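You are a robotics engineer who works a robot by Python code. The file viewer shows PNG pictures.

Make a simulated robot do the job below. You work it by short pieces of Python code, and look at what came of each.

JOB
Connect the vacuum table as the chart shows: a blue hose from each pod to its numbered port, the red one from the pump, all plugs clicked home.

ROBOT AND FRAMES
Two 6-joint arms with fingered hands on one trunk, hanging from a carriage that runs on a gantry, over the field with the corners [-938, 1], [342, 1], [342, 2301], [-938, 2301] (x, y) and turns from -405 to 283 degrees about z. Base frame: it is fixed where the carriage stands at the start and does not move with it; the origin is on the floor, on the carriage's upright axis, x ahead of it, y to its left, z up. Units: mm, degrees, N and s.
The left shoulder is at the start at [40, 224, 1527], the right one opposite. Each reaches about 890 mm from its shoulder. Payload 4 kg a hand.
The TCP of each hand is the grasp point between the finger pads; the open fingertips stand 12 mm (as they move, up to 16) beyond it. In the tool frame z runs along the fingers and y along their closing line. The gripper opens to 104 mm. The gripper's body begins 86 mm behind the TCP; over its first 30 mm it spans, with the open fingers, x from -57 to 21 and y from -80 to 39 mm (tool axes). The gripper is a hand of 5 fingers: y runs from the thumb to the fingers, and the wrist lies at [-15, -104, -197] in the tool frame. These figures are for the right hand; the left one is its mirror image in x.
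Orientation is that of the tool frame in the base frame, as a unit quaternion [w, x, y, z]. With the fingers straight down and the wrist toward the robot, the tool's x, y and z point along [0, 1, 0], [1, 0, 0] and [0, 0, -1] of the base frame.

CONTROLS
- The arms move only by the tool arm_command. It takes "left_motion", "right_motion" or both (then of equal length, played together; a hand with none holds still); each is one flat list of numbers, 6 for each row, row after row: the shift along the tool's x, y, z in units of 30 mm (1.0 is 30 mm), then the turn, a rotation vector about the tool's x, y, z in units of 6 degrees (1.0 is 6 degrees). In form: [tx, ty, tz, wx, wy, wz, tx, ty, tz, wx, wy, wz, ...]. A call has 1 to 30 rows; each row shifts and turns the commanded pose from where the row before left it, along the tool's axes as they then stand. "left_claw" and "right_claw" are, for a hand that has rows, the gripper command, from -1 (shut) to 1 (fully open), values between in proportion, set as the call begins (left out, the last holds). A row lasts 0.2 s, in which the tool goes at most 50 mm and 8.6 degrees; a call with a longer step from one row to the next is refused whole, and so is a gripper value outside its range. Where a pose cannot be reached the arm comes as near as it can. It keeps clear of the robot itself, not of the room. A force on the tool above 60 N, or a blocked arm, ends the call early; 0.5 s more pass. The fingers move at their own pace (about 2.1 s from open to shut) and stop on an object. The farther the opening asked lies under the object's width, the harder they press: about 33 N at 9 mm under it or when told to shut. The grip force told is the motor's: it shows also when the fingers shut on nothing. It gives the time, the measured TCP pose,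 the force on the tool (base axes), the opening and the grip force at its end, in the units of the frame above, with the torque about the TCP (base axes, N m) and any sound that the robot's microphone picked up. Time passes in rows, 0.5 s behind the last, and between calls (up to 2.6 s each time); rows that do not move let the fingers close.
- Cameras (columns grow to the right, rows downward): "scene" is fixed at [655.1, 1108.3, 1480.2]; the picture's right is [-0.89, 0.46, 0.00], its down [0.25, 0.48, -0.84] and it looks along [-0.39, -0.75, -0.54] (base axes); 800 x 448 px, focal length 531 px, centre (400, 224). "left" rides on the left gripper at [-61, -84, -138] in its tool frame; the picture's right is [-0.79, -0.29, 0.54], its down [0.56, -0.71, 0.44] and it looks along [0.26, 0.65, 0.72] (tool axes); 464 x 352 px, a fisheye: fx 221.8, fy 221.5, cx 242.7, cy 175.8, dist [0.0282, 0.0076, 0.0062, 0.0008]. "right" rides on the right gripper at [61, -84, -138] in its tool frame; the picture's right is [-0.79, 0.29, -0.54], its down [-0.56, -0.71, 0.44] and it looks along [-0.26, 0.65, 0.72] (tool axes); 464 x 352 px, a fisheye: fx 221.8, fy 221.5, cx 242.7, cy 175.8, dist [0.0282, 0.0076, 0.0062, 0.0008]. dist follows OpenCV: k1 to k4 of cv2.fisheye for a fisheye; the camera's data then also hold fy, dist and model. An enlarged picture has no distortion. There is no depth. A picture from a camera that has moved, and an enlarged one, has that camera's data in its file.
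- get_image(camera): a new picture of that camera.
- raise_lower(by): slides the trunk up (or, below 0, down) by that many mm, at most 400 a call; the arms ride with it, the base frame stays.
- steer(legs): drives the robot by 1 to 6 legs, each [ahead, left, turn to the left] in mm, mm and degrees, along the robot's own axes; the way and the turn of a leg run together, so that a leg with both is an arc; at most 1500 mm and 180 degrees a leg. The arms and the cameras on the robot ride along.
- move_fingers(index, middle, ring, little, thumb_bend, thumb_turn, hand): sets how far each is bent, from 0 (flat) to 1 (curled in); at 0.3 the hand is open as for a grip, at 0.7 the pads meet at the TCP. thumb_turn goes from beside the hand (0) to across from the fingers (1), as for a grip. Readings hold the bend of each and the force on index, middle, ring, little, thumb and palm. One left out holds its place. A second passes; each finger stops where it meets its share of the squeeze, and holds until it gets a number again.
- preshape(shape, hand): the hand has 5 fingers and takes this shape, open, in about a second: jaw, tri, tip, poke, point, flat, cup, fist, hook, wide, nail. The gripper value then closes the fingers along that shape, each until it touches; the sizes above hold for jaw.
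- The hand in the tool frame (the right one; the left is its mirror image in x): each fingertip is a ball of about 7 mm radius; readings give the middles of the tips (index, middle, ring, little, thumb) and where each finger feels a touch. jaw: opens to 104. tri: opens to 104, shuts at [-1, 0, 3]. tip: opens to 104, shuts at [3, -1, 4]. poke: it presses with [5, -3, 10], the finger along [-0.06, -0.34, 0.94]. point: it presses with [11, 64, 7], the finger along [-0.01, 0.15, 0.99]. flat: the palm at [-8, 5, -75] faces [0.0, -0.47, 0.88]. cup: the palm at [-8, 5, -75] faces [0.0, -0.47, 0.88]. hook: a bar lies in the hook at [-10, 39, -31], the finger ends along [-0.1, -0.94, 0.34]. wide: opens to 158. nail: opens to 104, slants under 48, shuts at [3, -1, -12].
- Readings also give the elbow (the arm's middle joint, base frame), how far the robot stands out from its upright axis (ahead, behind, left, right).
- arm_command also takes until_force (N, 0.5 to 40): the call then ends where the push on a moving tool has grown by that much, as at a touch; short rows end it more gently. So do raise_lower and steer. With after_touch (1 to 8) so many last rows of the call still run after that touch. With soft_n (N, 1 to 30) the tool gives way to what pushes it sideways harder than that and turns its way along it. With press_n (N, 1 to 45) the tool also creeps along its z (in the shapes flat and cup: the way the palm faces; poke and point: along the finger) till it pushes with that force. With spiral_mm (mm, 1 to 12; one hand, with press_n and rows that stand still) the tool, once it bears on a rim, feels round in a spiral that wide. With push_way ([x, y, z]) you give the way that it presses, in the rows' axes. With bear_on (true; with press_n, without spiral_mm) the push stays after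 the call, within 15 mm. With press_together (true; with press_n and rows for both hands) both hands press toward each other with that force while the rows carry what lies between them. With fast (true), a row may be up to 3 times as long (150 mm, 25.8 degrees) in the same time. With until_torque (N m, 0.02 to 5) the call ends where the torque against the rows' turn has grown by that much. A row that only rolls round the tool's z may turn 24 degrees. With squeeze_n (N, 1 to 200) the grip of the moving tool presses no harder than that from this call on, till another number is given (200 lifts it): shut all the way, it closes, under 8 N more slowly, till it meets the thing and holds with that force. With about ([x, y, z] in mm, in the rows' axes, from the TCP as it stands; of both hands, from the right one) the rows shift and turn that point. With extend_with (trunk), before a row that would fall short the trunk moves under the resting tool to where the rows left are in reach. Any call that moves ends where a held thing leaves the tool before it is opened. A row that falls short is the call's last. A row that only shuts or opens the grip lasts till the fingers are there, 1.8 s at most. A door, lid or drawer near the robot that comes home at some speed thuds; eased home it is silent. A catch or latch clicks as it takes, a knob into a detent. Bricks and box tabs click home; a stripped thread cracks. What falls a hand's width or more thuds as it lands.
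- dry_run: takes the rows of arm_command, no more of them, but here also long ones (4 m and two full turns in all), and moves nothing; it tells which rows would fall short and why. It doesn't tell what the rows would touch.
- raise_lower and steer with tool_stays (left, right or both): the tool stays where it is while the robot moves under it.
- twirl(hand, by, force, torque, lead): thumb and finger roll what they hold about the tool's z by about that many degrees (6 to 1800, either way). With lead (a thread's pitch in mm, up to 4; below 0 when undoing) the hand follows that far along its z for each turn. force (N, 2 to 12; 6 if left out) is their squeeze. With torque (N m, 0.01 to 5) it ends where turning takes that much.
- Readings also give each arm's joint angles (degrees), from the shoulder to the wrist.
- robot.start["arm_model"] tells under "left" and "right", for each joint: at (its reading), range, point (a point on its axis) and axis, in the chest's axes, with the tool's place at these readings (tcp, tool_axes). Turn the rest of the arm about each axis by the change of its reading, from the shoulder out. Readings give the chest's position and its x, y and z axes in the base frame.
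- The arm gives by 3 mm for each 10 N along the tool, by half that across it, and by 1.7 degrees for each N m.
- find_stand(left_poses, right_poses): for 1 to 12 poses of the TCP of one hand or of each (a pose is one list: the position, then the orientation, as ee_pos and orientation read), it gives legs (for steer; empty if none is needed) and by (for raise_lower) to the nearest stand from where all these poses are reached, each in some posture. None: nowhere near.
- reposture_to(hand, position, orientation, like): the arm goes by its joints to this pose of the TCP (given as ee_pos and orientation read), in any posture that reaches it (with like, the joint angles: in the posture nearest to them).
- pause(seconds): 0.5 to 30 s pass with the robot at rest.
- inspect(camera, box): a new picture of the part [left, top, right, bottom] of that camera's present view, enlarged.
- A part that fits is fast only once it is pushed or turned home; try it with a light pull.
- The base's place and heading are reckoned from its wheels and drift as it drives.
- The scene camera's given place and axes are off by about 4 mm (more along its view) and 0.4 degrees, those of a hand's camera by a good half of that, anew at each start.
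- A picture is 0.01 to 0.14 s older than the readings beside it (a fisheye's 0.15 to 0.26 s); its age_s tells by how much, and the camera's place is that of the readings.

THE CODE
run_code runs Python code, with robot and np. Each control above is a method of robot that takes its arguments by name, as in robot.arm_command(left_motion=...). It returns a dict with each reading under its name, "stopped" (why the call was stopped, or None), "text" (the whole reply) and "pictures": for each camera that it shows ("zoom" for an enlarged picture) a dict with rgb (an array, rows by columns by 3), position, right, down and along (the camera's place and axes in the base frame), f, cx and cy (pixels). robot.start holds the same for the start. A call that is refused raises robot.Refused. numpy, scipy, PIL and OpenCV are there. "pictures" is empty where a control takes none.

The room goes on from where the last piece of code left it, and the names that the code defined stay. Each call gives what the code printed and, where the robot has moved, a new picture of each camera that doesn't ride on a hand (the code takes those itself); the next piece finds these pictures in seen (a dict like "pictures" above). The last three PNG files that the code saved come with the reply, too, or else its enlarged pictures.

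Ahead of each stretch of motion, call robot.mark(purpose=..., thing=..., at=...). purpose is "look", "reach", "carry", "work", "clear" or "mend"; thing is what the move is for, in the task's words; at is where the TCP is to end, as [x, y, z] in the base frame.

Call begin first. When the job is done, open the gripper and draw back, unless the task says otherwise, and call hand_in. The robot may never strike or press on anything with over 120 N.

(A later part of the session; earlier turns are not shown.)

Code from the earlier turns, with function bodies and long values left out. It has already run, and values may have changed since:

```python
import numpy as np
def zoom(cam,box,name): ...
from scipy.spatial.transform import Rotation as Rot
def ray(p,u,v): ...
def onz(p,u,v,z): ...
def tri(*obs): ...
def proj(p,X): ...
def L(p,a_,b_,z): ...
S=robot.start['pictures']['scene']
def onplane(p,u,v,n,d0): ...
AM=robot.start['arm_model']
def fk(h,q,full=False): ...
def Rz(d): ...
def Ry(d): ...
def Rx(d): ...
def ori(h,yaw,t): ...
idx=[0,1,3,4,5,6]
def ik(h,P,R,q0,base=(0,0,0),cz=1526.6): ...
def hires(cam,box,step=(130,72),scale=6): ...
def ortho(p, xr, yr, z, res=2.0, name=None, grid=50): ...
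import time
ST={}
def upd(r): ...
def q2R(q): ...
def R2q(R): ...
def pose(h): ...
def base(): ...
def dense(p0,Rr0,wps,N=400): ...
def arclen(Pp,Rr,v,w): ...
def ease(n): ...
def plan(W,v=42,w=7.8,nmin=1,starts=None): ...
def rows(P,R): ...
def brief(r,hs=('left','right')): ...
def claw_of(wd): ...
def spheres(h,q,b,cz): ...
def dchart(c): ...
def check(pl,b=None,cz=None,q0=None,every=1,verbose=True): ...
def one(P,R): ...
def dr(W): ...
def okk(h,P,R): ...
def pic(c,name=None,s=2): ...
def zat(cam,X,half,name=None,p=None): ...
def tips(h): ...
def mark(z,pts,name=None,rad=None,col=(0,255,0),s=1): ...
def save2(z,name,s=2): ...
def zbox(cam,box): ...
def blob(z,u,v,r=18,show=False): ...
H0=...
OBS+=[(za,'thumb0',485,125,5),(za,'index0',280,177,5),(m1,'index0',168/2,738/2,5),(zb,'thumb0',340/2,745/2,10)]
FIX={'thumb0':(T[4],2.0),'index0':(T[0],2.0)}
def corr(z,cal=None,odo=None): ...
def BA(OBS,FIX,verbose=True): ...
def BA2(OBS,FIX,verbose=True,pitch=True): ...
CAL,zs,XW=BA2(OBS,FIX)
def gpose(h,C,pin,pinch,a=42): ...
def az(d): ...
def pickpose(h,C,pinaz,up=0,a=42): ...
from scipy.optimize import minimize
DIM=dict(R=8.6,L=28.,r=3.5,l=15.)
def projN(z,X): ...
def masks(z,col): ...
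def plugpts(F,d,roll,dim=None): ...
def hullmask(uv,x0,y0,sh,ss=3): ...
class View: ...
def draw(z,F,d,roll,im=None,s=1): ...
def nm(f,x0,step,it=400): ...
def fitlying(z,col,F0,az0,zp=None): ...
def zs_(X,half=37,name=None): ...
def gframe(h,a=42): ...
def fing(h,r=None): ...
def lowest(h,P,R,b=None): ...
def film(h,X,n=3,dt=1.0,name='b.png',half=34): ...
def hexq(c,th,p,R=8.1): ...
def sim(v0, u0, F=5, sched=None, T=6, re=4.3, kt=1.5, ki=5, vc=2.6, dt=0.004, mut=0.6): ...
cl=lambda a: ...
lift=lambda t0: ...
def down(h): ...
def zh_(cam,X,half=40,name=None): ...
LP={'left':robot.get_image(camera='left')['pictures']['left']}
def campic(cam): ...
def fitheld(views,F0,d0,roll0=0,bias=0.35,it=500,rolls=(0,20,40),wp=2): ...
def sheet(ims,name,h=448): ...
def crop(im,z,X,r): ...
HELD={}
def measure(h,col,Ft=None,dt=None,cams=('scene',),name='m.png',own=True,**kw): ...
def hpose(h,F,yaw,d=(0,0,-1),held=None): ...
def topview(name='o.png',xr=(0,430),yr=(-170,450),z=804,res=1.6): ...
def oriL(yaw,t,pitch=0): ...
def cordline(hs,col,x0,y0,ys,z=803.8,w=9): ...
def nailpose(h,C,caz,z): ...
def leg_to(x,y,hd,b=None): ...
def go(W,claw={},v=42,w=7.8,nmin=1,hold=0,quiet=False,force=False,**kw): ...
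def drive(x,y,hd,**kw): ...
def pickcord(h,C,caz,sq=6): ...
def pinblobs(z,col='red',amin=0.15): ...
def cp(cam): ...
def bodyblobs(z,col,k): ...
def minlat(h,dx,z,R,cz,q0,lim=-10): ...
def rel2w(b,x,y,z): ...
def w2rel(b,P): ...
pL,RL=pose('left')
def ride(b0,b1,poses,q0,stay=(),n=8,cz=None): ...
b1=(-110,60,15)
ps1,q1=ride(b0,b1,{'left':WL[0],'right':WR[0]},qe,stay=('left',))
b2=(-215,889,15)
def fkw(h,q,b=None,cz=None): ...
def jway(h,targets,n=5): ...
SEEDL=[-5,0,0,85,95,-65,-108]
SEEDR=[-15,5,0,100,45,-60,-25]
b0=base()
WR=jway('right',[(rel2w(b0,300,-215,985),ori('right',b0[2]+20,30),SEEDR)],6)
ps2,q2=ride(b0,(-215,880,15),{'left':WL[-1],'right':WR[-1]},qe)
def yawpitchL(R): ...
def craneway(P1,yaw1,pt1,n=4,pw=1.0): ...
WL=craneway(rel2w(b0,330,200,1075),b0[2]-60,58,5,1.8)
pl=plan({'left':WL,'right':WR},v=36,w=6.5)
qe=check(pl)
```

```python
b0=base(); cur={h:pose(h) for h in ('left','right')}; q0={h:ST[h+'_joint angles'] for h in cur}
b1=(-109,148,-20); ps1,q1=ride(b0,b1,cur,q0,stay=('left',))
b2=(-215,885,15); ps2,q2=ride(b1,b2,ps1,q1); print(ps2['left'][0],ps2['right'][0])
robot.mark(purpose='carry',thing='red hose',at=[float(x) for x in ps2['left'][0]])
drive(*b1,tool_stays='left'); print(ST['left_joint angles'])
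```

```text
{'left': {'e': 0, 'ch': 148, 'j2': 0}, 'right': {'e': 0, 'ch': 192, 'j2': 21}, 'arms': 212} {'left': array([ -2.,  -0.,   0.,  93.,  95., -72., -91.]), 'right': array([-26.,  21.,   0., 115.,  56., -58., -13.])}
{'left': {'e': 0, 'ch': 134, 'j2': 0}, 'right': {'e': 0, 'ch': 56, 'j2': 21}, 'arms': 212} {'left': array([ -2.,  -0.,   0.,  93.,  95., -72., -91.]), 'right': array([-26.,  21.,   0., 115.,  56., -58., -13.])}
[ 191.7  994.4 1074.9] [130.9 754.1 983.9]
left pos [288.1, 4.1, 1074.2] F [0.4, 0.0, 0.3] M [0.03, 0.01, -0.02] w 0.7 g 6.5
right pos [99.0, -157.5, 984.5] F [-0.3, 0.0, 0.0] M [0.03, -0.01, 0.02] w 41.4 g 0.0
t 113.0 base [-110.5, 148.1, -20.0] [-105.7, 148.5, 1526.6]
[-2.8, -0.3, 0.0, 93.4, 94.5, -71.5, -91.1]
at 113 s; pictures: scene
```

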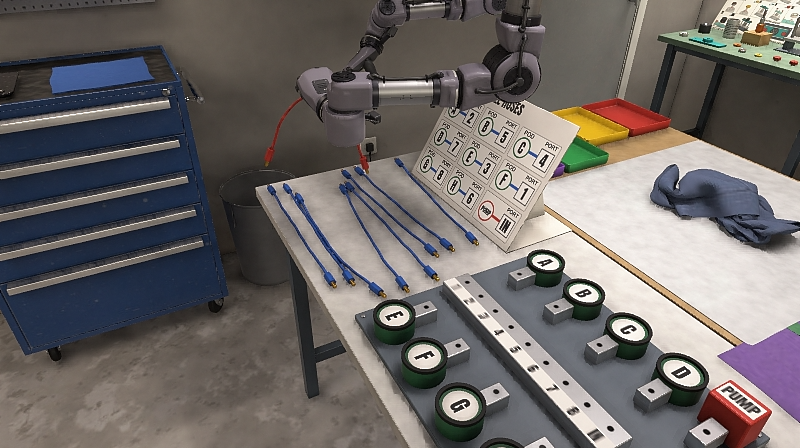

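```python
def base():
    c=ST['chest position']; a=ST['chest axes'][0]; return (c[0],c[1],float(np.degrees(np.arctan2(a[1],a[0]))))
drive(-215,878,15)
print(ST['chest axes'])
pr=cp('right'); HW={k:XW[k].copy() for k in list(H0)+['H']}
mark(pr,list(HW.values()),'right.png',s=2)
z=zs_([150,900,930],110,'a.png'); pic('left','left.png')
```

```text
left pos [187.4, 984.3, 1074.2] F [-0.4, 0.4, -0.2] M [0.01, 0.03, -0.02] w 0.7 g 5.8
right pos [128.7, 743.0, 984.3] F [-0.5, -0.6, 0.7] M [-0.01, 0.0, -0.02] w 41.4 g 0.0
t 117.9 base [-216.7, 869.2, 15.5] [-217.2, 872.8, 1525.8]
[[0.9635, 0.2678, 0.0], [-0.2678, 0.9635, -0.0001], [0.0, 0.0001, 1.0]]
at 119 s; pictures: scene, right.png, a.png, left.png
```

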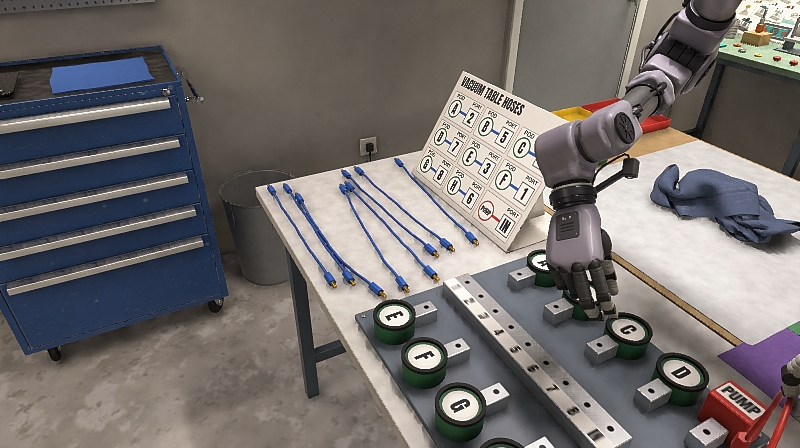

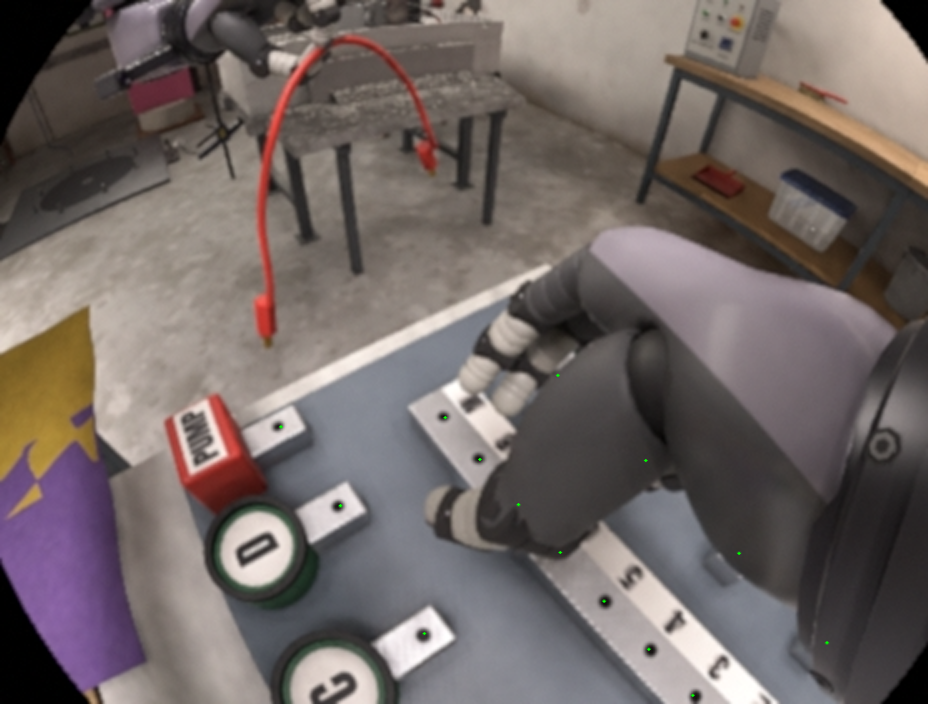

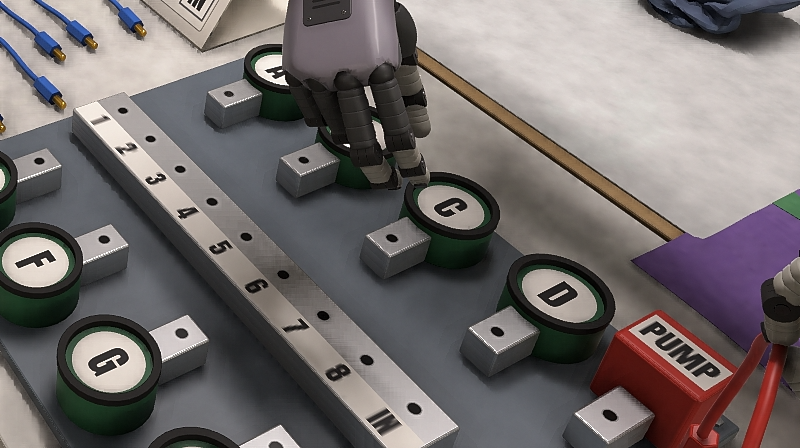

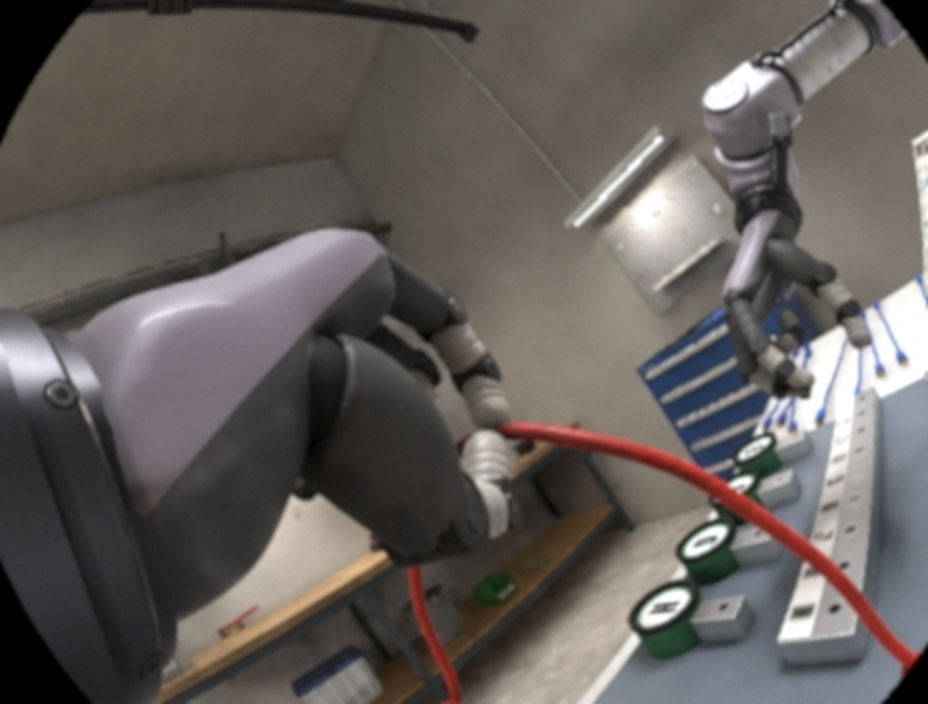

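```python
print('near rear',tri((pr,264/2,295/2),(z,706,433)))
def zraw(cam,X,half):
    zz=zat(cam,X,half,p=dict(S) if cam=='scene' else campic(cam)); zz['cam']=cam; return zz
def holeobs(cam,keys,half=37,r_mm=9):
    out=[]
    for k in keys:
        zz=zraw(cam,HW[k],half); zc_=corr(zz); u,v=projN(zc_,HW[k]); s=zc_['f']/((HW[k]-zc_['position'])@zc_['along'])
        if not(0<u<zz['rgb'].shape[1] and 0<v<zz['rgb'].shape[0]): continue
        uv=blob(zz,u,v,r=r_mm*s*1.2)
        if uv is None: print(k,'not found'); continue
        print(cam,k,'off mm',onz(zc_,*uv,HW[k][2])[:2]-HW[k][:2]); out.append((zz,k,*uv,0.7))
    return out
o1=holeobs('right',['P','D','C','IN','p8','p5','p4','p3'])
o2=holeobs('left',['H','IN','p8'],20)
zz=zs_(tips('right')[0],22); mark(zz,tips('right')[[0,1,4]],'a.png',7)
zz=zh_('right',pose('right')[0],45); mark(zz,tips('right')[[0,1,4]],'b.png',7,s=2)
```

```text
near rear (array([ 92.9, 961.6, 917.6]), [0.8, 0.8])
right P off mm [-2.5  1.2]
right D off mm [-2.1  0.5]
right C off mm [-1.5 -0.7]
right IN off mm [-1.   1.2]
right p8 off mm [-0.7  0.7]
right p5 off mm [ 0.1 -0.8]
right p4 off mm [ 0.4 -1.4]
right p3 off mm [ 0.6 -2. ]
left H off mm [ 0.6 -2.2]
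left IN off mm [ 0.5 -1.7]
left p8 off mm [ 0.2 -1.9]
at 123 s; pictures: a.png, b.png
```

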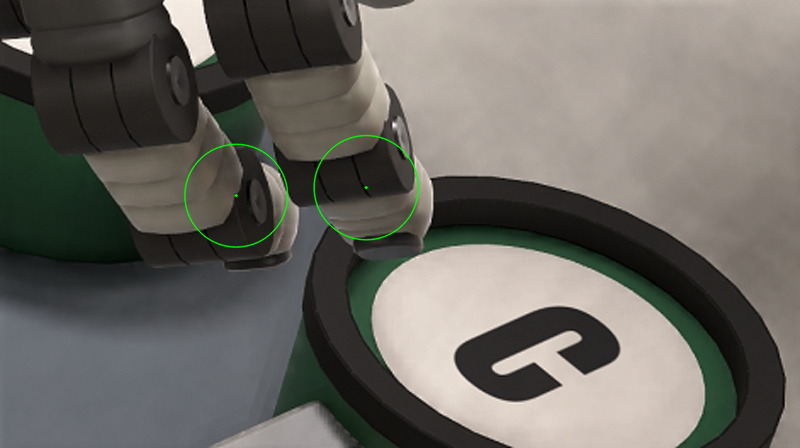

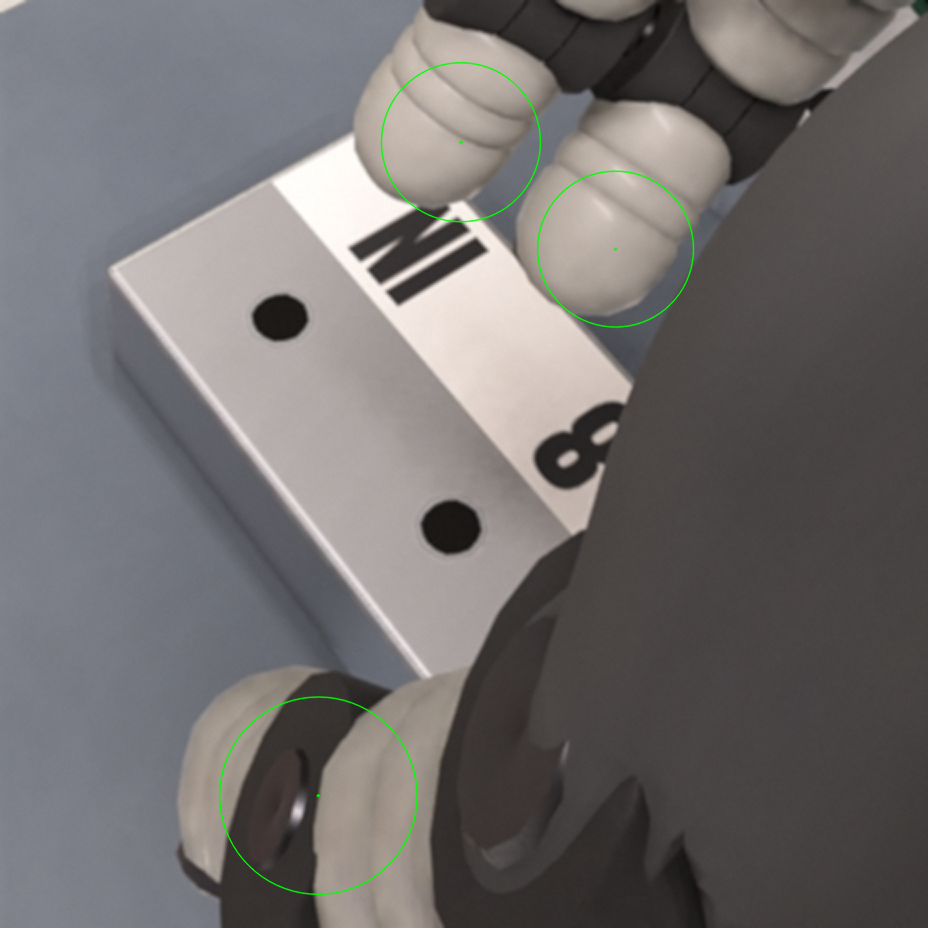

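```python
OBS+=o1+o2
CAL,zs,XW=BA2(OBS,FIX); HW={k:XW[k].copy() for k in list(H0)+['H']}; print(HW)
pL,RL=pose('left'); off=np.array([93-9,961.6-3,917.6-44])-pL; print(off)
T1=np.array([130,903,811.])
PL=T1-off+[0,0,-1]; print(PL,w2rel(base(),PL))
WL=[(PL+[-8,10,35],RL),(PL,RL)]
WR=[(np.array([172,843,895.]),ori('right',35,30))]
pl=plan({'left':WL,'right':WR},v=16); check(pl)
robot.mark(purpose='reach',thing='red hose, pump plug',at=[130,903,844])
r=go({'left':WL,'right':WR},v=16,hold=3)
zr=zh_('right',T1+[0,0,25],55,'b.png'); z=zs_(T1+[0,0,40],50,'a.png'); pic('right','right.png')
```

```text
cost 17.2391590257291 {'scene': array([ 4.39,  0.92, -3.88, -0.41, -0.17, -0.49]), 'left': array([-1.38,  1.69,  3.4 ,  0.14, -0.13, -0.07]), 'right': array([0.33, 1.2 , 2.34, 0.03, 0.07, 0.21])} [839.83 814.19 806.94]
{'A': array([ 72.3, 500.9, 839.8]), 'B': array([ 72. , 606. , 839.8]), 'C': array([ 71.7, 711. , 839.8]), 'D': array([ 71.4, 816.1, 839.8]), 'P': array([ 60.1, 901.1, 839.8]), 'E': array([280.4, 501.5, 839.8]), 'F': array([280.1, 606.5, 839.8]), 'G': array([279.8, 711.6, 839.8]), 'p1': array([176.4, 476.2, 839.8]), 'p2': array([176.3, 521.2, 839.8]), 'p3': array([176.2, 566.2, 839.8]), 'p4': array([176.1, 611.3, 839.8]), 'p5': array([175.9, 656.3, 839.8]), 'p6': array([175.8, 701.3, 839.8]), 'p7': array([175.7, 746.3, 839.8]), 'p8': array([175.6, 791.3, 839.8]), 'IN': array([175.5, 836.4, 839.8]), 'H': array([279.6, 816.6, 839.8])}
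[-103.4  -25.7 -200.6]
[ 233.4  928.7 1010.6] [ 449.1  -66.8 1010.6]
left ikerr 0.0 chart (608, 'thumb', 11) qend [   8.   -8.    0.   68.   93.  -70. -107.] maxdq 4.0 j2min -8.0 j6 -71.0 -70.0
right ikerr 0.0 chart (134, 'wrist', 0) qend [ -9.   1.   0.  90.  44. -57. -26.] maxdq 3.0 j2min 1.0 j6 -60.0 -57.0
arms (77, 'thumb', 'index', 11)
14 rows, t 125.6
left pos [232.8, 929.6, 1011.1] F [0.4, 0.0, -0.9] M [-0.02, -0.01, 0.02] w 0.7 g 6.2
right pos [171.1, 843.9, 897.5] F [-0.2, 1.0, -0.1] M [-0.02, 0.0, -0.05] w 41.4 g 0.0
at 127 s; pictures: scene, b.png, a.png, right.png
```

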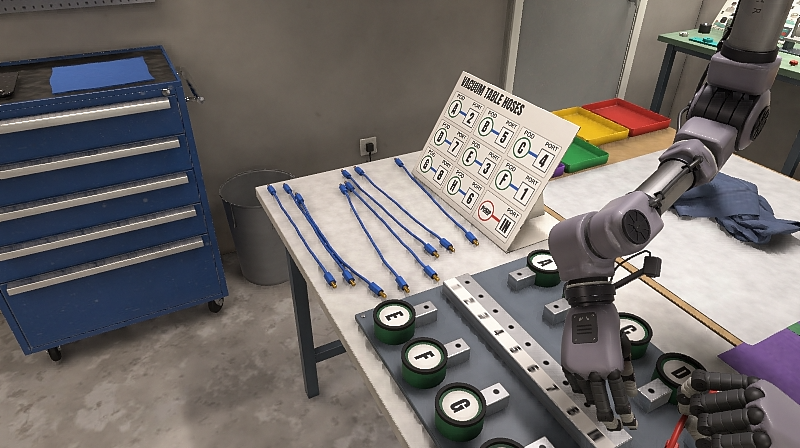

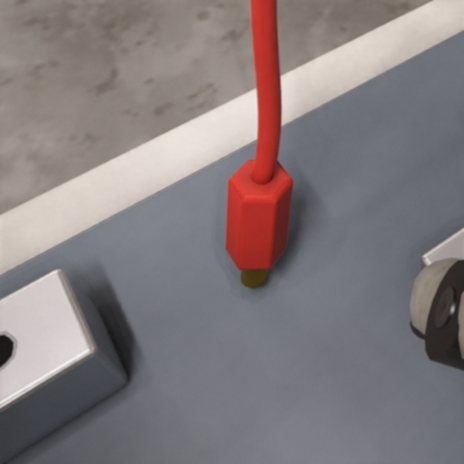

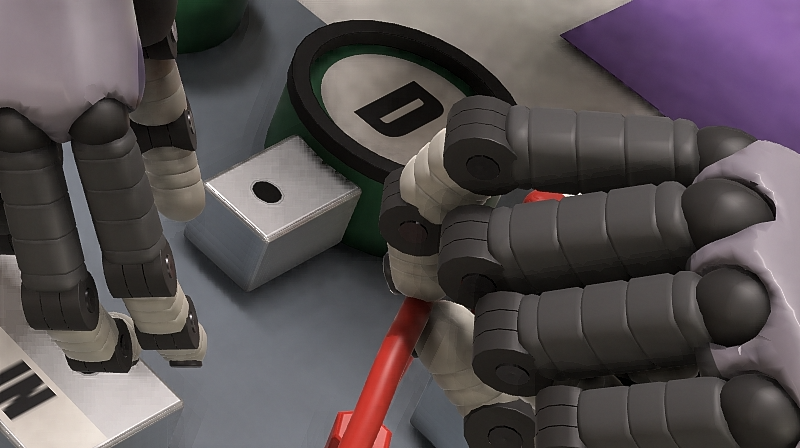

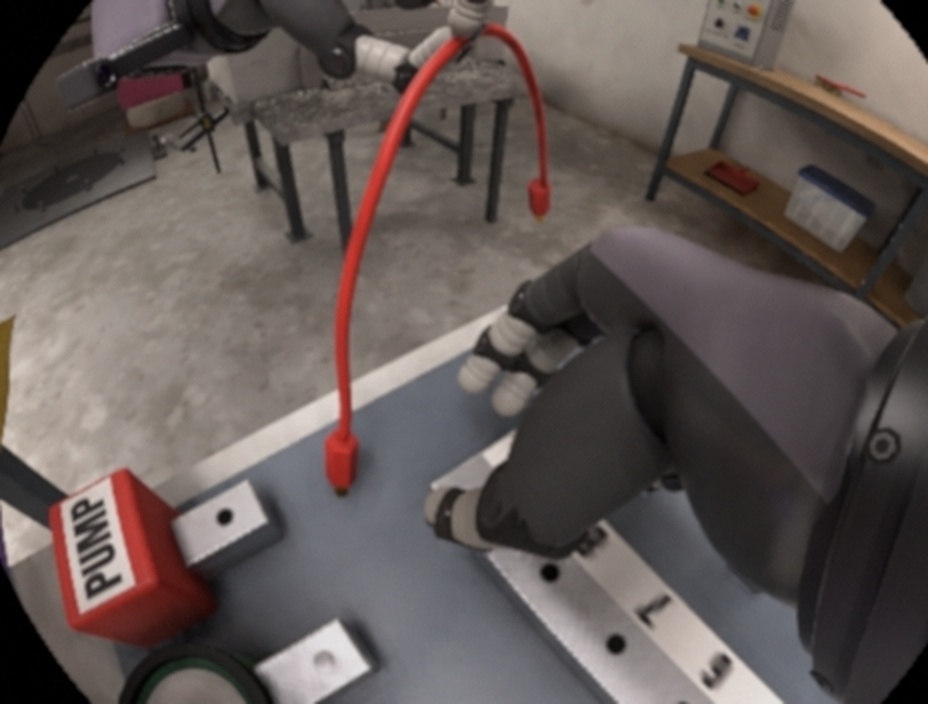

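```python
def fitfree(col,F0,d0,cams,name='m.png',half={'scene':30,'right':32,'left':32},**kw):
    F0=np.array(F0,float); d0=np.array(d0,float)/np.linalg.norm(d0)
    zs=[zs_(F0-5*d0,half[c]) if c=='scene' else zh_(c,F0-7*d0,half[c]) for c in cams]
    F,d,ro,sc=fitheld([View(z,col,F0-7*d0,42) for z in zs],F0,d0,**kw)
    sheet([crop(draw(z,F,d,ro),z,F-7*d,38) for z in zs],name)
    print('F',F,'d',np.round(d*100),'tip',F+d*DIM['l'],'roll',round(ro),'score',round(sc)); return F,d,ro
for i in range(3):
    if i: upd(robot.pause(seconds=0.5))
    zr=zh_('right',T1+[0,0,25],32); print(ST['time_s'],bodyblobs(zr,'red',50))
zr=zh_('right',T1+[0,0,25],55); X0=tri((zr,262,178),(z,370,422)); print(X0)
F,d,ro=fitfree('red',X0[0]+np.array([-.2,0,-.98])*30,[-.2,0,-.98],('right','scene'),bias=0.8)
```

```text
125.6 [(array([240.8, 231.2]), np.int32(8207))]
127.5 [(array([240.7, 231.2]), np.int32(8212))]
128.3 [(array([240.8, 231.3]), np.int32(8204))]
(array([131.3, 897.4, 859. ]), [1.5, 1.5])
F [124.2 895.6 827.8] d [-27.  -9. -96.] tip [120.  894.1 813.2] roll 31 score 667
at 128 s; pictures: scene, m.png
```

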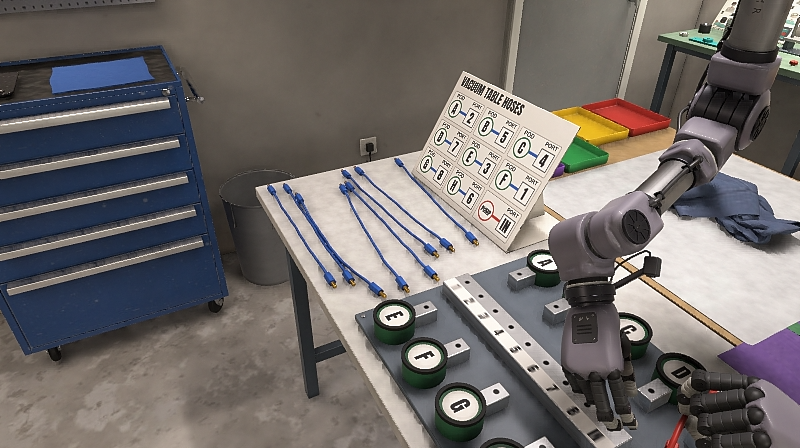

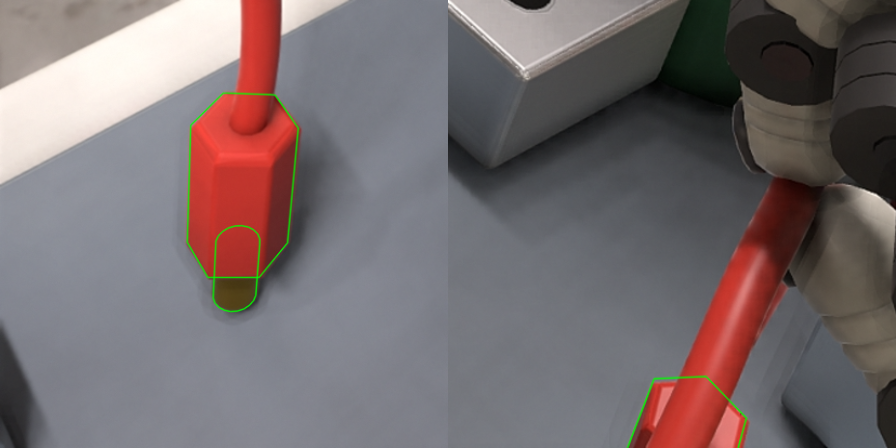

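```python
def nominal(a=28,s=18):
    d=np.array([-np.sin(np.radians(a)),0,np.cos(np.radians(a))]); return (np.array([-1.2,0.5,3.5])+s*d,d)
Pg,Rg=hpose('right',F,50,d,held=nominal())
lean=az(50-90)
W={'right':[(Pg+lean*32+[0,0,16],Rg),(Pg,Rg)]}; pl=plan(W,v=16,w=5); check({**pl,'left':tuple(np.repeat(x,len(pl['right'][0]),0) for x in one(*pose('left')))})
r=go(W,v=16,w=5,claw={'right':claw_of(34)}); print(tips('right')[[0,1,4]])
zb=zh_('right',F-12*d,40); mark(zb,list(tips('right')[[0,1,4]]),'b.png',s=2)
z=zs_(F+[0,0,30],40,'a.png')
```

```text
right ikerr 0.0 chart (233, 'wrist', 2) qend [  5.  -6.   0.  66.  36. -71. -32.] maxdq 5.0 j2min -6.0 j6 -75.0 -57.0
left ikerr 0.0 chart (609, 'thumb', 0) qend [   8.   -7.    0.   68.   93.  -70. -107.] maxdq 0.0 j2min -7.0 j6 -70.0 -70.0
arms (63, 'thumb', 'palm', 8)
10 rows, t 130.8
right pos [129.9, 896.2, 846.1] F [0.1, -0.2, -0.5] M [0.0, 0.02, 0.01] w 33.5 g 0.1
[[137.4 920.3 842.1]
 [147.2 909.  830.8]
 [113.6 877.8 850.6]]
at 131 s; pictures: scene, b.png, a.png
```

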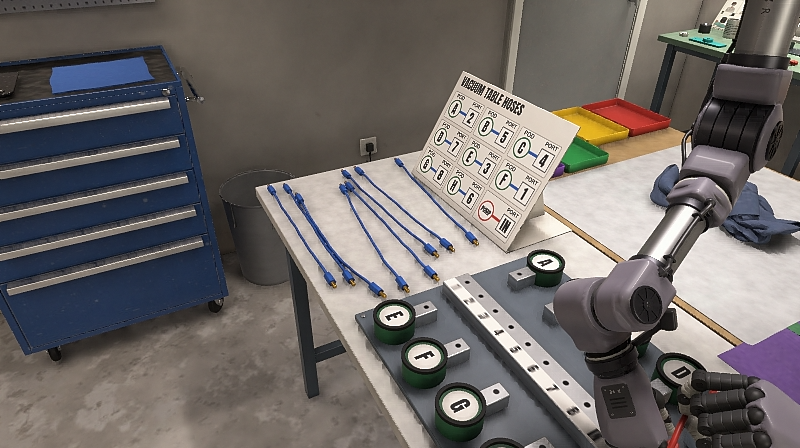

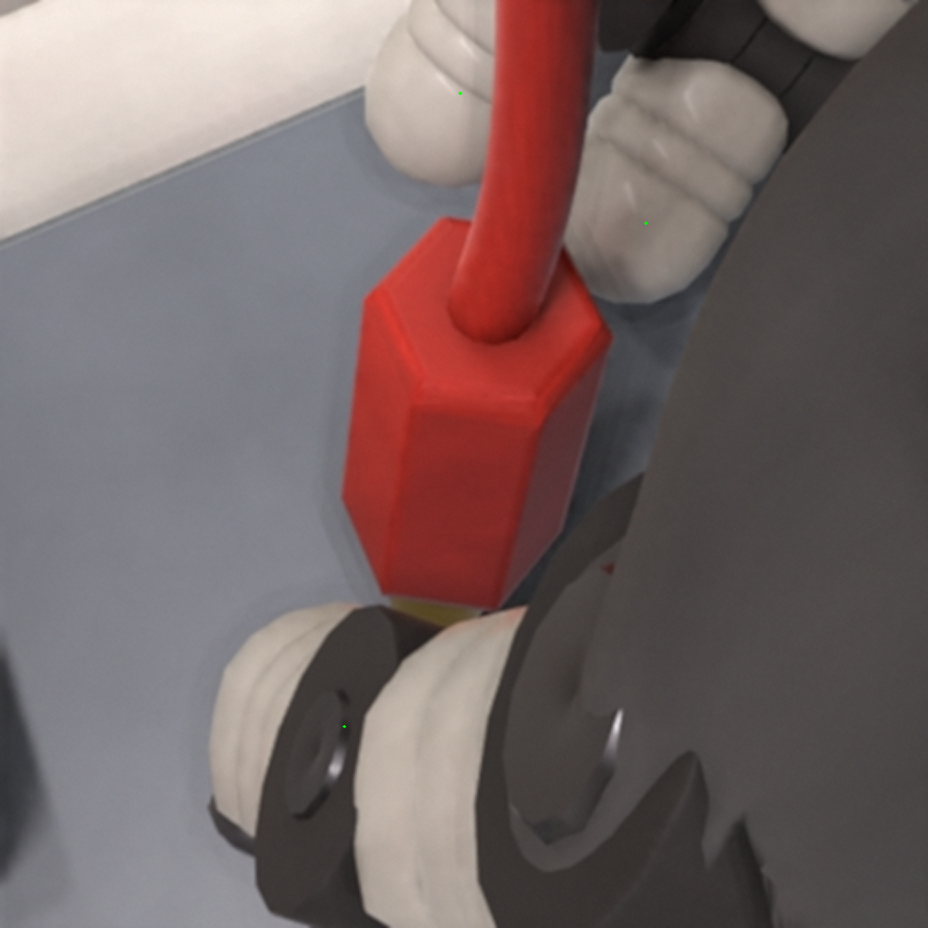

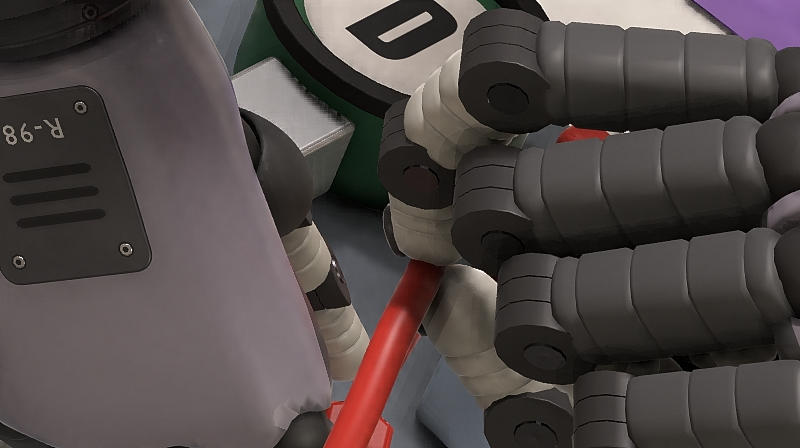

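```python
p0,r0=pose('right')
r=go({'right':[(p0-d*2.5,r0)]},claw={'right':-1},squeeze_n=12,hold=5); fing('right',r); print(ST['right_fingertips'])
film('right',F-12*d,3,0.8,half=38)
```

```text
6 rows, t 132.5
right pos [131.3, 897.7, 848.3] F [-0.3, -0.4, -0.5] M [-0.01, 0.03, -0.01] w 10.3 g 8.7
right bend [0.66, 0.67, 0.97, 0.97, 0.66, 1.0] ff [3.0, 3.9, 0.0, 0.0, 6.6, 0.1] tips [7.6, 13.2, 4.5] [0.3, -12.3, 2.8] touch [[5.3, 7.1, 3.0], [-6.1, 7.4, 6.6], None, None, [1.3, -6.5, 3.2]]
[[7.6, 13.2, 4.5], [-10.4, 10.5, 4.1], [-26.0, -6.9, -58.1], [-41.7, -8.6, -64.5], [0.3, -12.3, 2.8]]
right pos [131.2, 897.7, 848.3] F [1.1, 0.5, 0.0] M [0.0, -0.02, 0.0] w 8.1 g 8.5
right bend [0.67, 0.67, 1.0, 1.0, 0.67, 1.0] ff [3.2, 6.1, 0.1, 0.0, 7.5, 0.0] tips [6.0, 10.8, 3.5] [0.2, -10.7, 3.4] touch [[4.9, 9.0, 0.5], [-5.7, 7.7, 7.0], None, None, [0.9, -5.9, 2.8]]
right pos [131.2, 897.7, 848.3] F [0.7, 0.8, 0.1] M [-0.01, -0.03, -0.03] w 7.9 g 8.7
right bend [0.67, 0.68, 1.0, 1.0, 0.67, 1.0] ff [3.2, 6.4, 0.1, 0.0, 7.2, 0.0] tips [6.0, 10.8, 3.5] [0.1, -12.6, 3.2] touch [[5.0, 8.9, 1.3], [-5.6, 8.0, 5.5], None, None, [-0.3, -5.3, 3.0]]
at 134 s; pictures: scene, b.png
```

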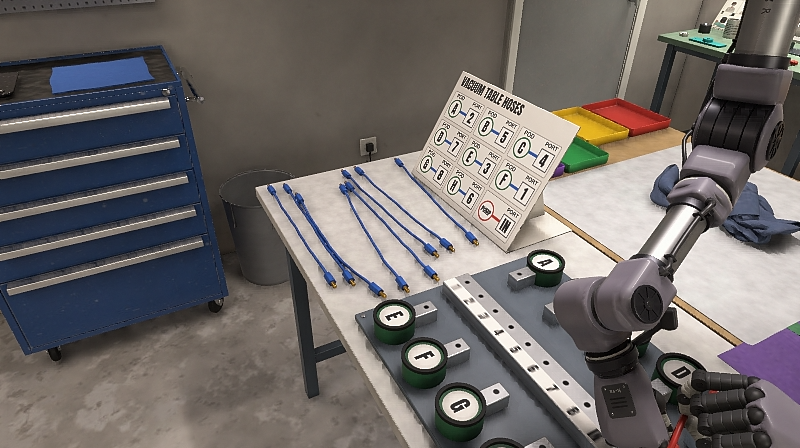

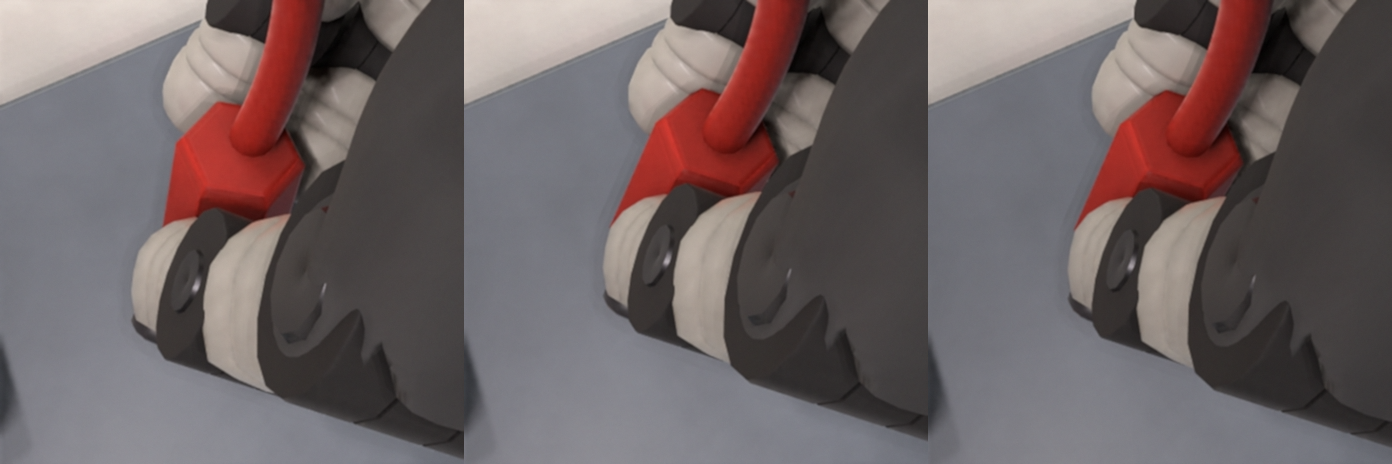

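```python
pl_=cp('left'); print(proj(pl_,F))
mark(pl_,[F],'left.png',s=2)
zz=corr(zbox('left',[404,292,464,352])); print(projN(zz,F),zz['f']); save2(zz,'a.png',1)
zz2=corr(zbox('left',[344,232,464,352])); print(projN(zz2,F),zz2['f']); save2(zz2,'b.png',1)
```

```text
[485.5 346.7]
[521.6 302. ] 320.3
[508.6 338.2] 248.5
at 134 s; pictures: left.png, a.png, b.png
```

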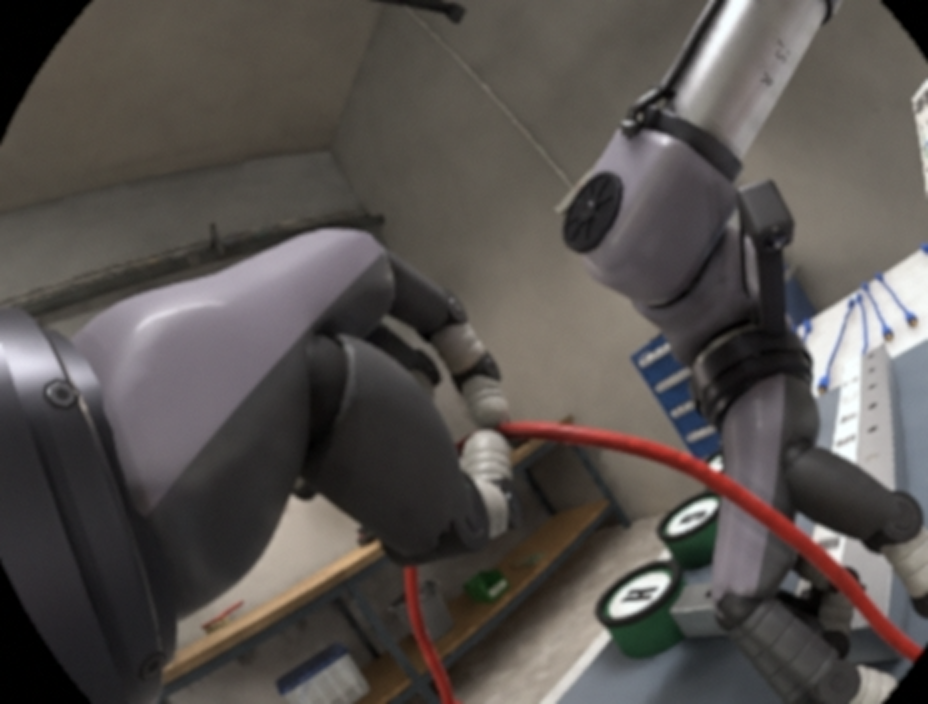

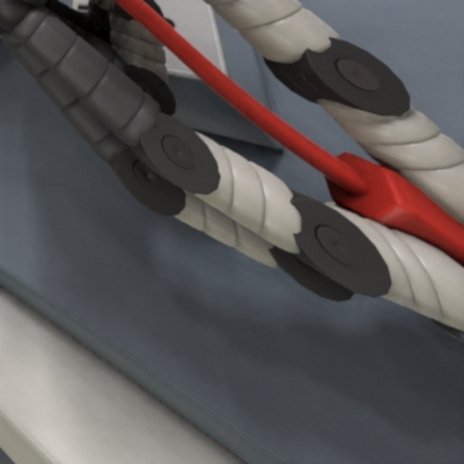

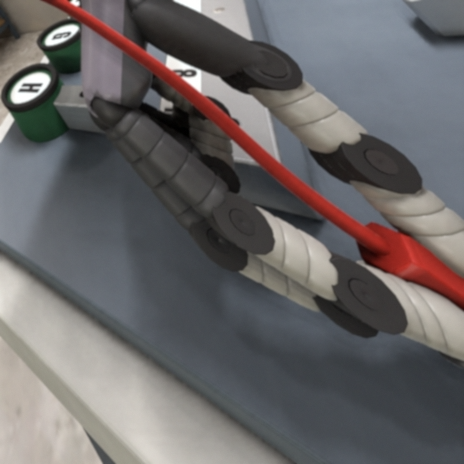

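```python
def campose(h,P,R):
    p=dict(LP['left']); s=-1 if h=='left' else 1
    p['position']=P+R@[61*s,-84,-138]; p['right']=R@[-.79,.29*s,-.54*s]; p['down']=R@[-.56*s,-.71,.44]; p['along']=R@[-.26*s,.65,.72]; return p
b=base(); tipP=HW['P']+[0,0,2]
for ring in ([165,935,1025],[150,950,1020],[150,960,1000]):
  for yaw in (-50,-60,-75,-90):
    for pt in (30,40,50):
        R=oriL(yaw,0,-pt); q,e,_=ik('left',ring,R,ST['left_joint angles'],b,1526); uv=proj(campose('left',np.array(ring,float),R),tipP)
        if q[1]>-10 and e<1: print(ring,yaw,pt,q.round(),uv.round(),round(np.hypot(uv[0]-243,uv[1]-176)))
```

```text
[165, 935, 1025] -60 50 [ -5.  -8.   0.  91.  80. -76. -93.] [457. 324.] 260
[165, 935, 1025] -75 50 [  5.  -7.   0.  80.  80. -89. -95.] [443. 304.] 237
[165, 935, 1025] -90 50 [  16.   -8.    0.   65.   78. -102.  -99.] [426. 291.] 216
[150, 950, 1020] -50 50 [-12.  -7.   0.  97.  82. -66. -94.] [447. 323.] 252
[150, 950, 1020] -60 50 [ -6.  -5.   0.  92.  83. -76. -94.] [439. 310.] 238
[150, 950, 1020] -75 40 [  2.  -8.   0.  90.  69. -91. -89.] [411. 277.] 196
[150, 950, 1020] -75 50 [  4.  -4.   0.  81.  83. -90. -95.] [425. 296.] 218
[150, 950, 1020] -90 40 [  11.   -9.    0.   78.   68. -103.  -94.] [395. 269.] 178
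[150, 950, 1020] -90 50 [  14.   -6.    0.   67.   80. -103.  -99.] [408. 288.] 199
[150, 960, 1000] -50 50 [-10.  -5.   0.  92.  85. -66. -98.] [445. 301.] 237
[150, 960, 1000] -60 40 [ -6.  -8.   0.  94.  69. -76. -88.] [421. 273.] 202
[150, 960, 1000] -60 50 [ -4.  -4.   0.  86.  85. -75. -97.] [435. 289.] 223
[150, 960, 1000] -75 40 [  3.  -6.   0.  85.  71. -89. -92.] [405. 260.] 183
[150, 960, 1000] -75 50 [  6.  -3.   0.  75.  84. -89. -99.] [418. 277.] 202
[150, 960, 1000] -90 40 [  13.   -7.    0.   72.   69. -102.  -98.] [387. 254.] 164
[150, 960, 1000] -90 50 [  17.   -4.    0.   60.   80. -102. -104.] [399. 272.] 183
at 134 s; pictures: none, as the robot has not moved
```

```python
HELD['right']=(*nominal(16,19),0)
Pg,Rg=hpose('right',HW['P']+[4,0,32],63)
p0,r0=pose('right'); pL,RL=pose('left')
Pm,Rm=hpose('right',[108,897,866],55)
W={'right':[(Pm,Rm),(Pg,Rg)],'left':[(pL+[-22,6,22],oriL(-58,0,-55)),(np.array([156,958,1028.]),oriL(-61,0,-45))]}
pl=plan(W,v=16,w=4); check(pl); print(dr(W))
robot.mark(purpose='carry',thing='red hose, pump plug',at=[float(x) for x in Pg])
r=go(W,v=16,w=4); fing('right',r)
F,d=measure('right','red',cams=('left',),name='m.png')
zz=zh_('left',F,30,'a.png'); z=zs_(F,40,'b.png')
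```

```text
right ikerr 0.0 chart (282, 'wrist', 0) qend [-18. -17.   0.  98.  23. -69. -56.] maxdq 4.0 j2min -17.0 j6 -70.0 -63.0
left ikerr 0.0 chart (605, 'index', 11) qend [ -5.  -7.   0.  96.  75. -77. -88.] maxdq 4.0 j2min -8.0 j6 -77.0 -70.0
arms (52, 'thumb', 'palm', 8)
(4, ["right hand would fall short: row 3, 4 (row 3: the arm would meet the robot's body; short by 37.0 mm and 10.0 degrees; another posture of the arm reaches the last pose; with extend_with the robot looks for a place from which the rows are in reach)"])
Traceback (most recent call last):
  File "code68", line 9, in <module>
    r=go(W,v=16,w=4); fing('right',r)
  File "code45", line 8, in go
    if 'fall short' in t: raise RuntimeError('not moved: '+' '.join(l for l in t.split('\n') if 'fingertips' not in l))
                          ^^^^^^^^^^^^^^^^^^^^^^^^^^^^^^^^^^^^^^^^^^^^^^^^^^^^^^^^^^^^^^^^^^^^^^^^^^^^^^^^^^^^^^^^^^^^^
RuntimeError: not moved: right hand would fall short: row 7, 8, 9, 10, 11, 12 (row 7: the arm would meet the robot's body; short by 8.0 mm and 4.0 degrees; another posture of the arm reaches the last pose; with extend_with the robot looks for a place from which the rows are in reach)
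at 134 s; pictures: scene
```

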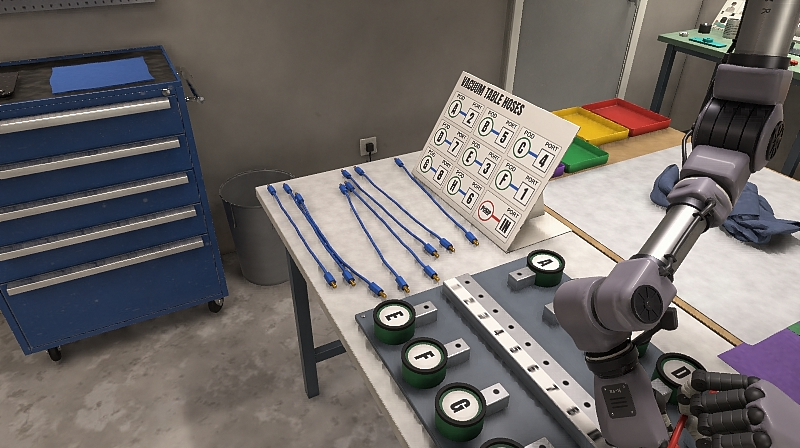

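```python
def margins(h,q,e):
    m=[(q[1]+11)*1.0,(q[3]-22)*.25,(135-q[3])*.3,(110-abs(q[5]))*.3,(-q[5]-12)*.3,(155-abs(q[4]))*.2,(160-abs(q[6]))*.2,(q[0]+60)*.2]
    return min(m)-e
def best_stand(poses,b0,cz0,free=(1,1,1,1),seeds=None,wmove=0.004,it=250,cap=7):
    seeds=seeds or {'left':SEEDL,'right':SEEDR}; cache=[list(seeds[h]) for h,_,_ in poses]
    x0=np.r_[b0,cz0]; fr=np.array(free,bool); sc=np.array([1,1,4,1.])
    def ev(y,out=False):
        x=x0.copy(); x[fr]=y; ms=[]; qs=[]
        for i,(h,P,R) in enumerate(poses):
            q,e,_=ik(h,P,R,cache[i],tuple(x[:3]),x[3]); 
            if e<1: cache[i]=q
            ms.append(margins(h,q,e)); qs.append(q.round().astype(int))
        pen=max(0,x[3]-1620)+max(0,3-x[1])+max(0,x[0]-338)
        if out: return x,ms,qs
        return -min(min(ms),cap)+pen+wmove*np.linalg.norm((x-x0)*sc)
    s=minimize(ev,x0[fr],method='Nelder-Mead',options=dict(initial_simplex=np.r_[[x0[fr]],x0[fr]+np.diag(np.array([40,40,-10,40.])[fr])],maxfev=it,xatol=2,fatol=.05))
    x,ms,qs=ev(s.x,True); print('stand',x,'margins',np.round(ms,1)); [print('  ',p[0],q) for p,q in zip(poses,qs)]; return x
t0=time.time()
poses=[('right',*hpose('right',HW['P']+[0,0,40],62)),('right',*hpose('right',HW['P'],62)),('left',np.array([152,958,1025.]),oriL(-61,0,-45))]
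x=best_stand(poses,base(),1526); x=best_stand(poses,base(),1526,(1,1,1,0)); print(time.time()-t0)
```

```text
stand [-307.8  899.5   13.8 1611.1] margins [  4.1   5.3 -14. ]
   right [  1  -7   0  67  36 -58 -60]
   right [  7  -6   0  51  42 -50 -68]
   left [  41   -5    0    2   96  -70 -138]
stand [-381.5 1044.7   -8.9 1526. ] margins [3.1 3.1 3.1]
   right [ 23  -8   0  55  33 -78 -70]
   right [ 30  -7   0  34  37 -68 -77]
   left [  8  -8   0  80  73 -51 -86]
25.80800986289978
at 134 s; pictures: none, as the robot has not moved
```

```python
def _skew(a): return np.array([[0,-a[2],a[1]],[a[2],0,-a[0]],[-a[1],a[0],0]])
FM={}
for h in ('left','right'):
    m=AM[h]; ax=np.array(m['axis'])[idx]; ax/=np.linalg.norm(ax,axis=1)[:,None]
    FM[h]=dict(P=np.array(m['point'])[idx],ax=ax,K=np.array([_skew(a) for a in ax]),at=np.array(m['at'])[idx],tcp=np.array(m['tcp']),T=np.array(m['tool_axes']).T,rg=np.array(m['range'])[idx])
def ikv(h,Pc,Rc,q0,it=14):
    """vectorised IK in the chest frame: Pc (n,3), Rc (n,3,3), q0 (n,6)"""
    m=FM[h]; q=np.array(q0,float).copy(); n=len(q)
    for k in range(it+1):
        R=np.tile(np.eye(3),(n,1,1)); t=np.zeros((n,3)); Ps=[];As=[]
        for i in range(6):
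            Ps.append(R@m['P'][i]+t); As.append(R@m['ax'][i]); a=np.radians(q[:,i]-m['at'][i])[:,None,None]
            Ri=np.eye(3)+np.sin(a)*m['K'][i]+(1-np.cos(a))*(m['K'][i]@m['K'][i])
            t=np.einsum('nij,nj->ni',R,m['P'][i]-Ri@m['P'][i])+t; R=R@Ri
        p=R@m['tcp']+t; E=Rc@np.transpose(R@m['T'],(0,2,1))
        er=0.5*np.stack([E[:,2,1]-E[:,1,2],E[:,0,2]-E[:,2,0],E[:,1,0]-E[:,0,1]],1); e=np.c_[Pc-p,er*300]
        if k==it: break
        J=np.stack([np.c_[np.cross(As[i],p-Ps[i]),As[i]*300] for i in range(6)],2)
        dq=np.linalg.solve(np.transpose(J,(0,2,1))@J+np.eye(6)*60,np.einsum('nji,nj->ni',J,e)[...,None])[...,0]
        dq*=np.minimum(1,0.5/(np.abs(dq).max(1)+1e-9))[:,None]; q=np.clip(q+np.degrees(dq),m['rg'][:,0],m['rg'][:,1])
    return q,np.linalg.norm(e,axis=1)+(np.trace(E,axis1=1,axis2=2)<2)*100
def marg(q,e): return np.min([q[:,1]+11,(q[:,2]-20)*.25,(135-q[:,2])*.3,(112-abs(q[:,4]))*.3,(-q[:,4]-12)*.3,(158-abs(q[:,3]))*.2,(164-abs(q[:,5]))*.2,(q[:,0]+62)*.2],0)-np.maximum(0,e-.5)
def best_stand(poses,b0,cz0,xs,ys,hs_,czs,cap=3,wmove=0.004,seeds=None,top=1):
    G=np.array(np.meshgrid(xs,ys,hs_,czs,indexing='ij')).reshape(4,-1).T.astype(float); Rb=Rot.from_euler('z',G[:,2:3],degrees=True).as_matrix(); RbT=np.transpose(Rb,(0,2,1))
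    M=[];Q=[]
    for ps_ in poses:
        h,P,R=ps_[:3]; sd=ps_[3] if len(ps_)>3 else {'left':SEEDL,'right':SEEDR}[h]
        q,e=ikv(h,np.einsum('nij,nj->ni',RbT,np.array(P)-G[:,[0,1,3]]),RbT@R,np.tile(np.array(sd,float)[idx],(len(G),1))); M.append(marg(q,e)); Q.append(q)
    M=np.array(M); sc=np.minimum(M.min(0),cap)-wmove*np.linalg.norm((G-np.r_[b0,cz0])*[1,1,4,1.5],axis=1)
    for i in np.argsort(-sc)[:top]:
        print('stand',G[i],'margins',M[:,i].round(1)); 
        if top==1: [print('   ',p[0],q[i].round().astype(int)) for p,q in zip(poses,Q)]
    return G[np.argmax(sc)]
t0=time.time()
for czs in ([1526],[1580],[1620]):
    x=best_stand(poses,base(),1526,np.arange(-400,-150,20),np.arange(860,1100,15),np.arange(-15,30,5),czs)
print(time.time()-t0)
```

```text
stand [-400.  905.   10. 1526.] margins [3.5 4.4 3.9]
    right [ 13  -8  69  32 -71 -54]
    right [ 16  -7  57  35 -63 -59]
    left [ 24  -7  58  78 -66 -95]
stand [-320.  890.   15. 1580.] margins [3.5 4.6 3. ]
    right [  0  -8  75  33 -62 -55]
    right [  4  -6  62  37 -55 -61]
    left [  16   -8   58   79  -70 -103]
stand [-260.  905.   15. 1620.] margins [3.7 5.  3.2]
    right [ -7  -7  73  36 -56 -61]
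    right [ -1  -6  59  42 -49 -68]
    left [   8   -8   60   81  -70 -109]
1.4739151000976562
at 134 s; pictures: none, as the robot has not moved
```

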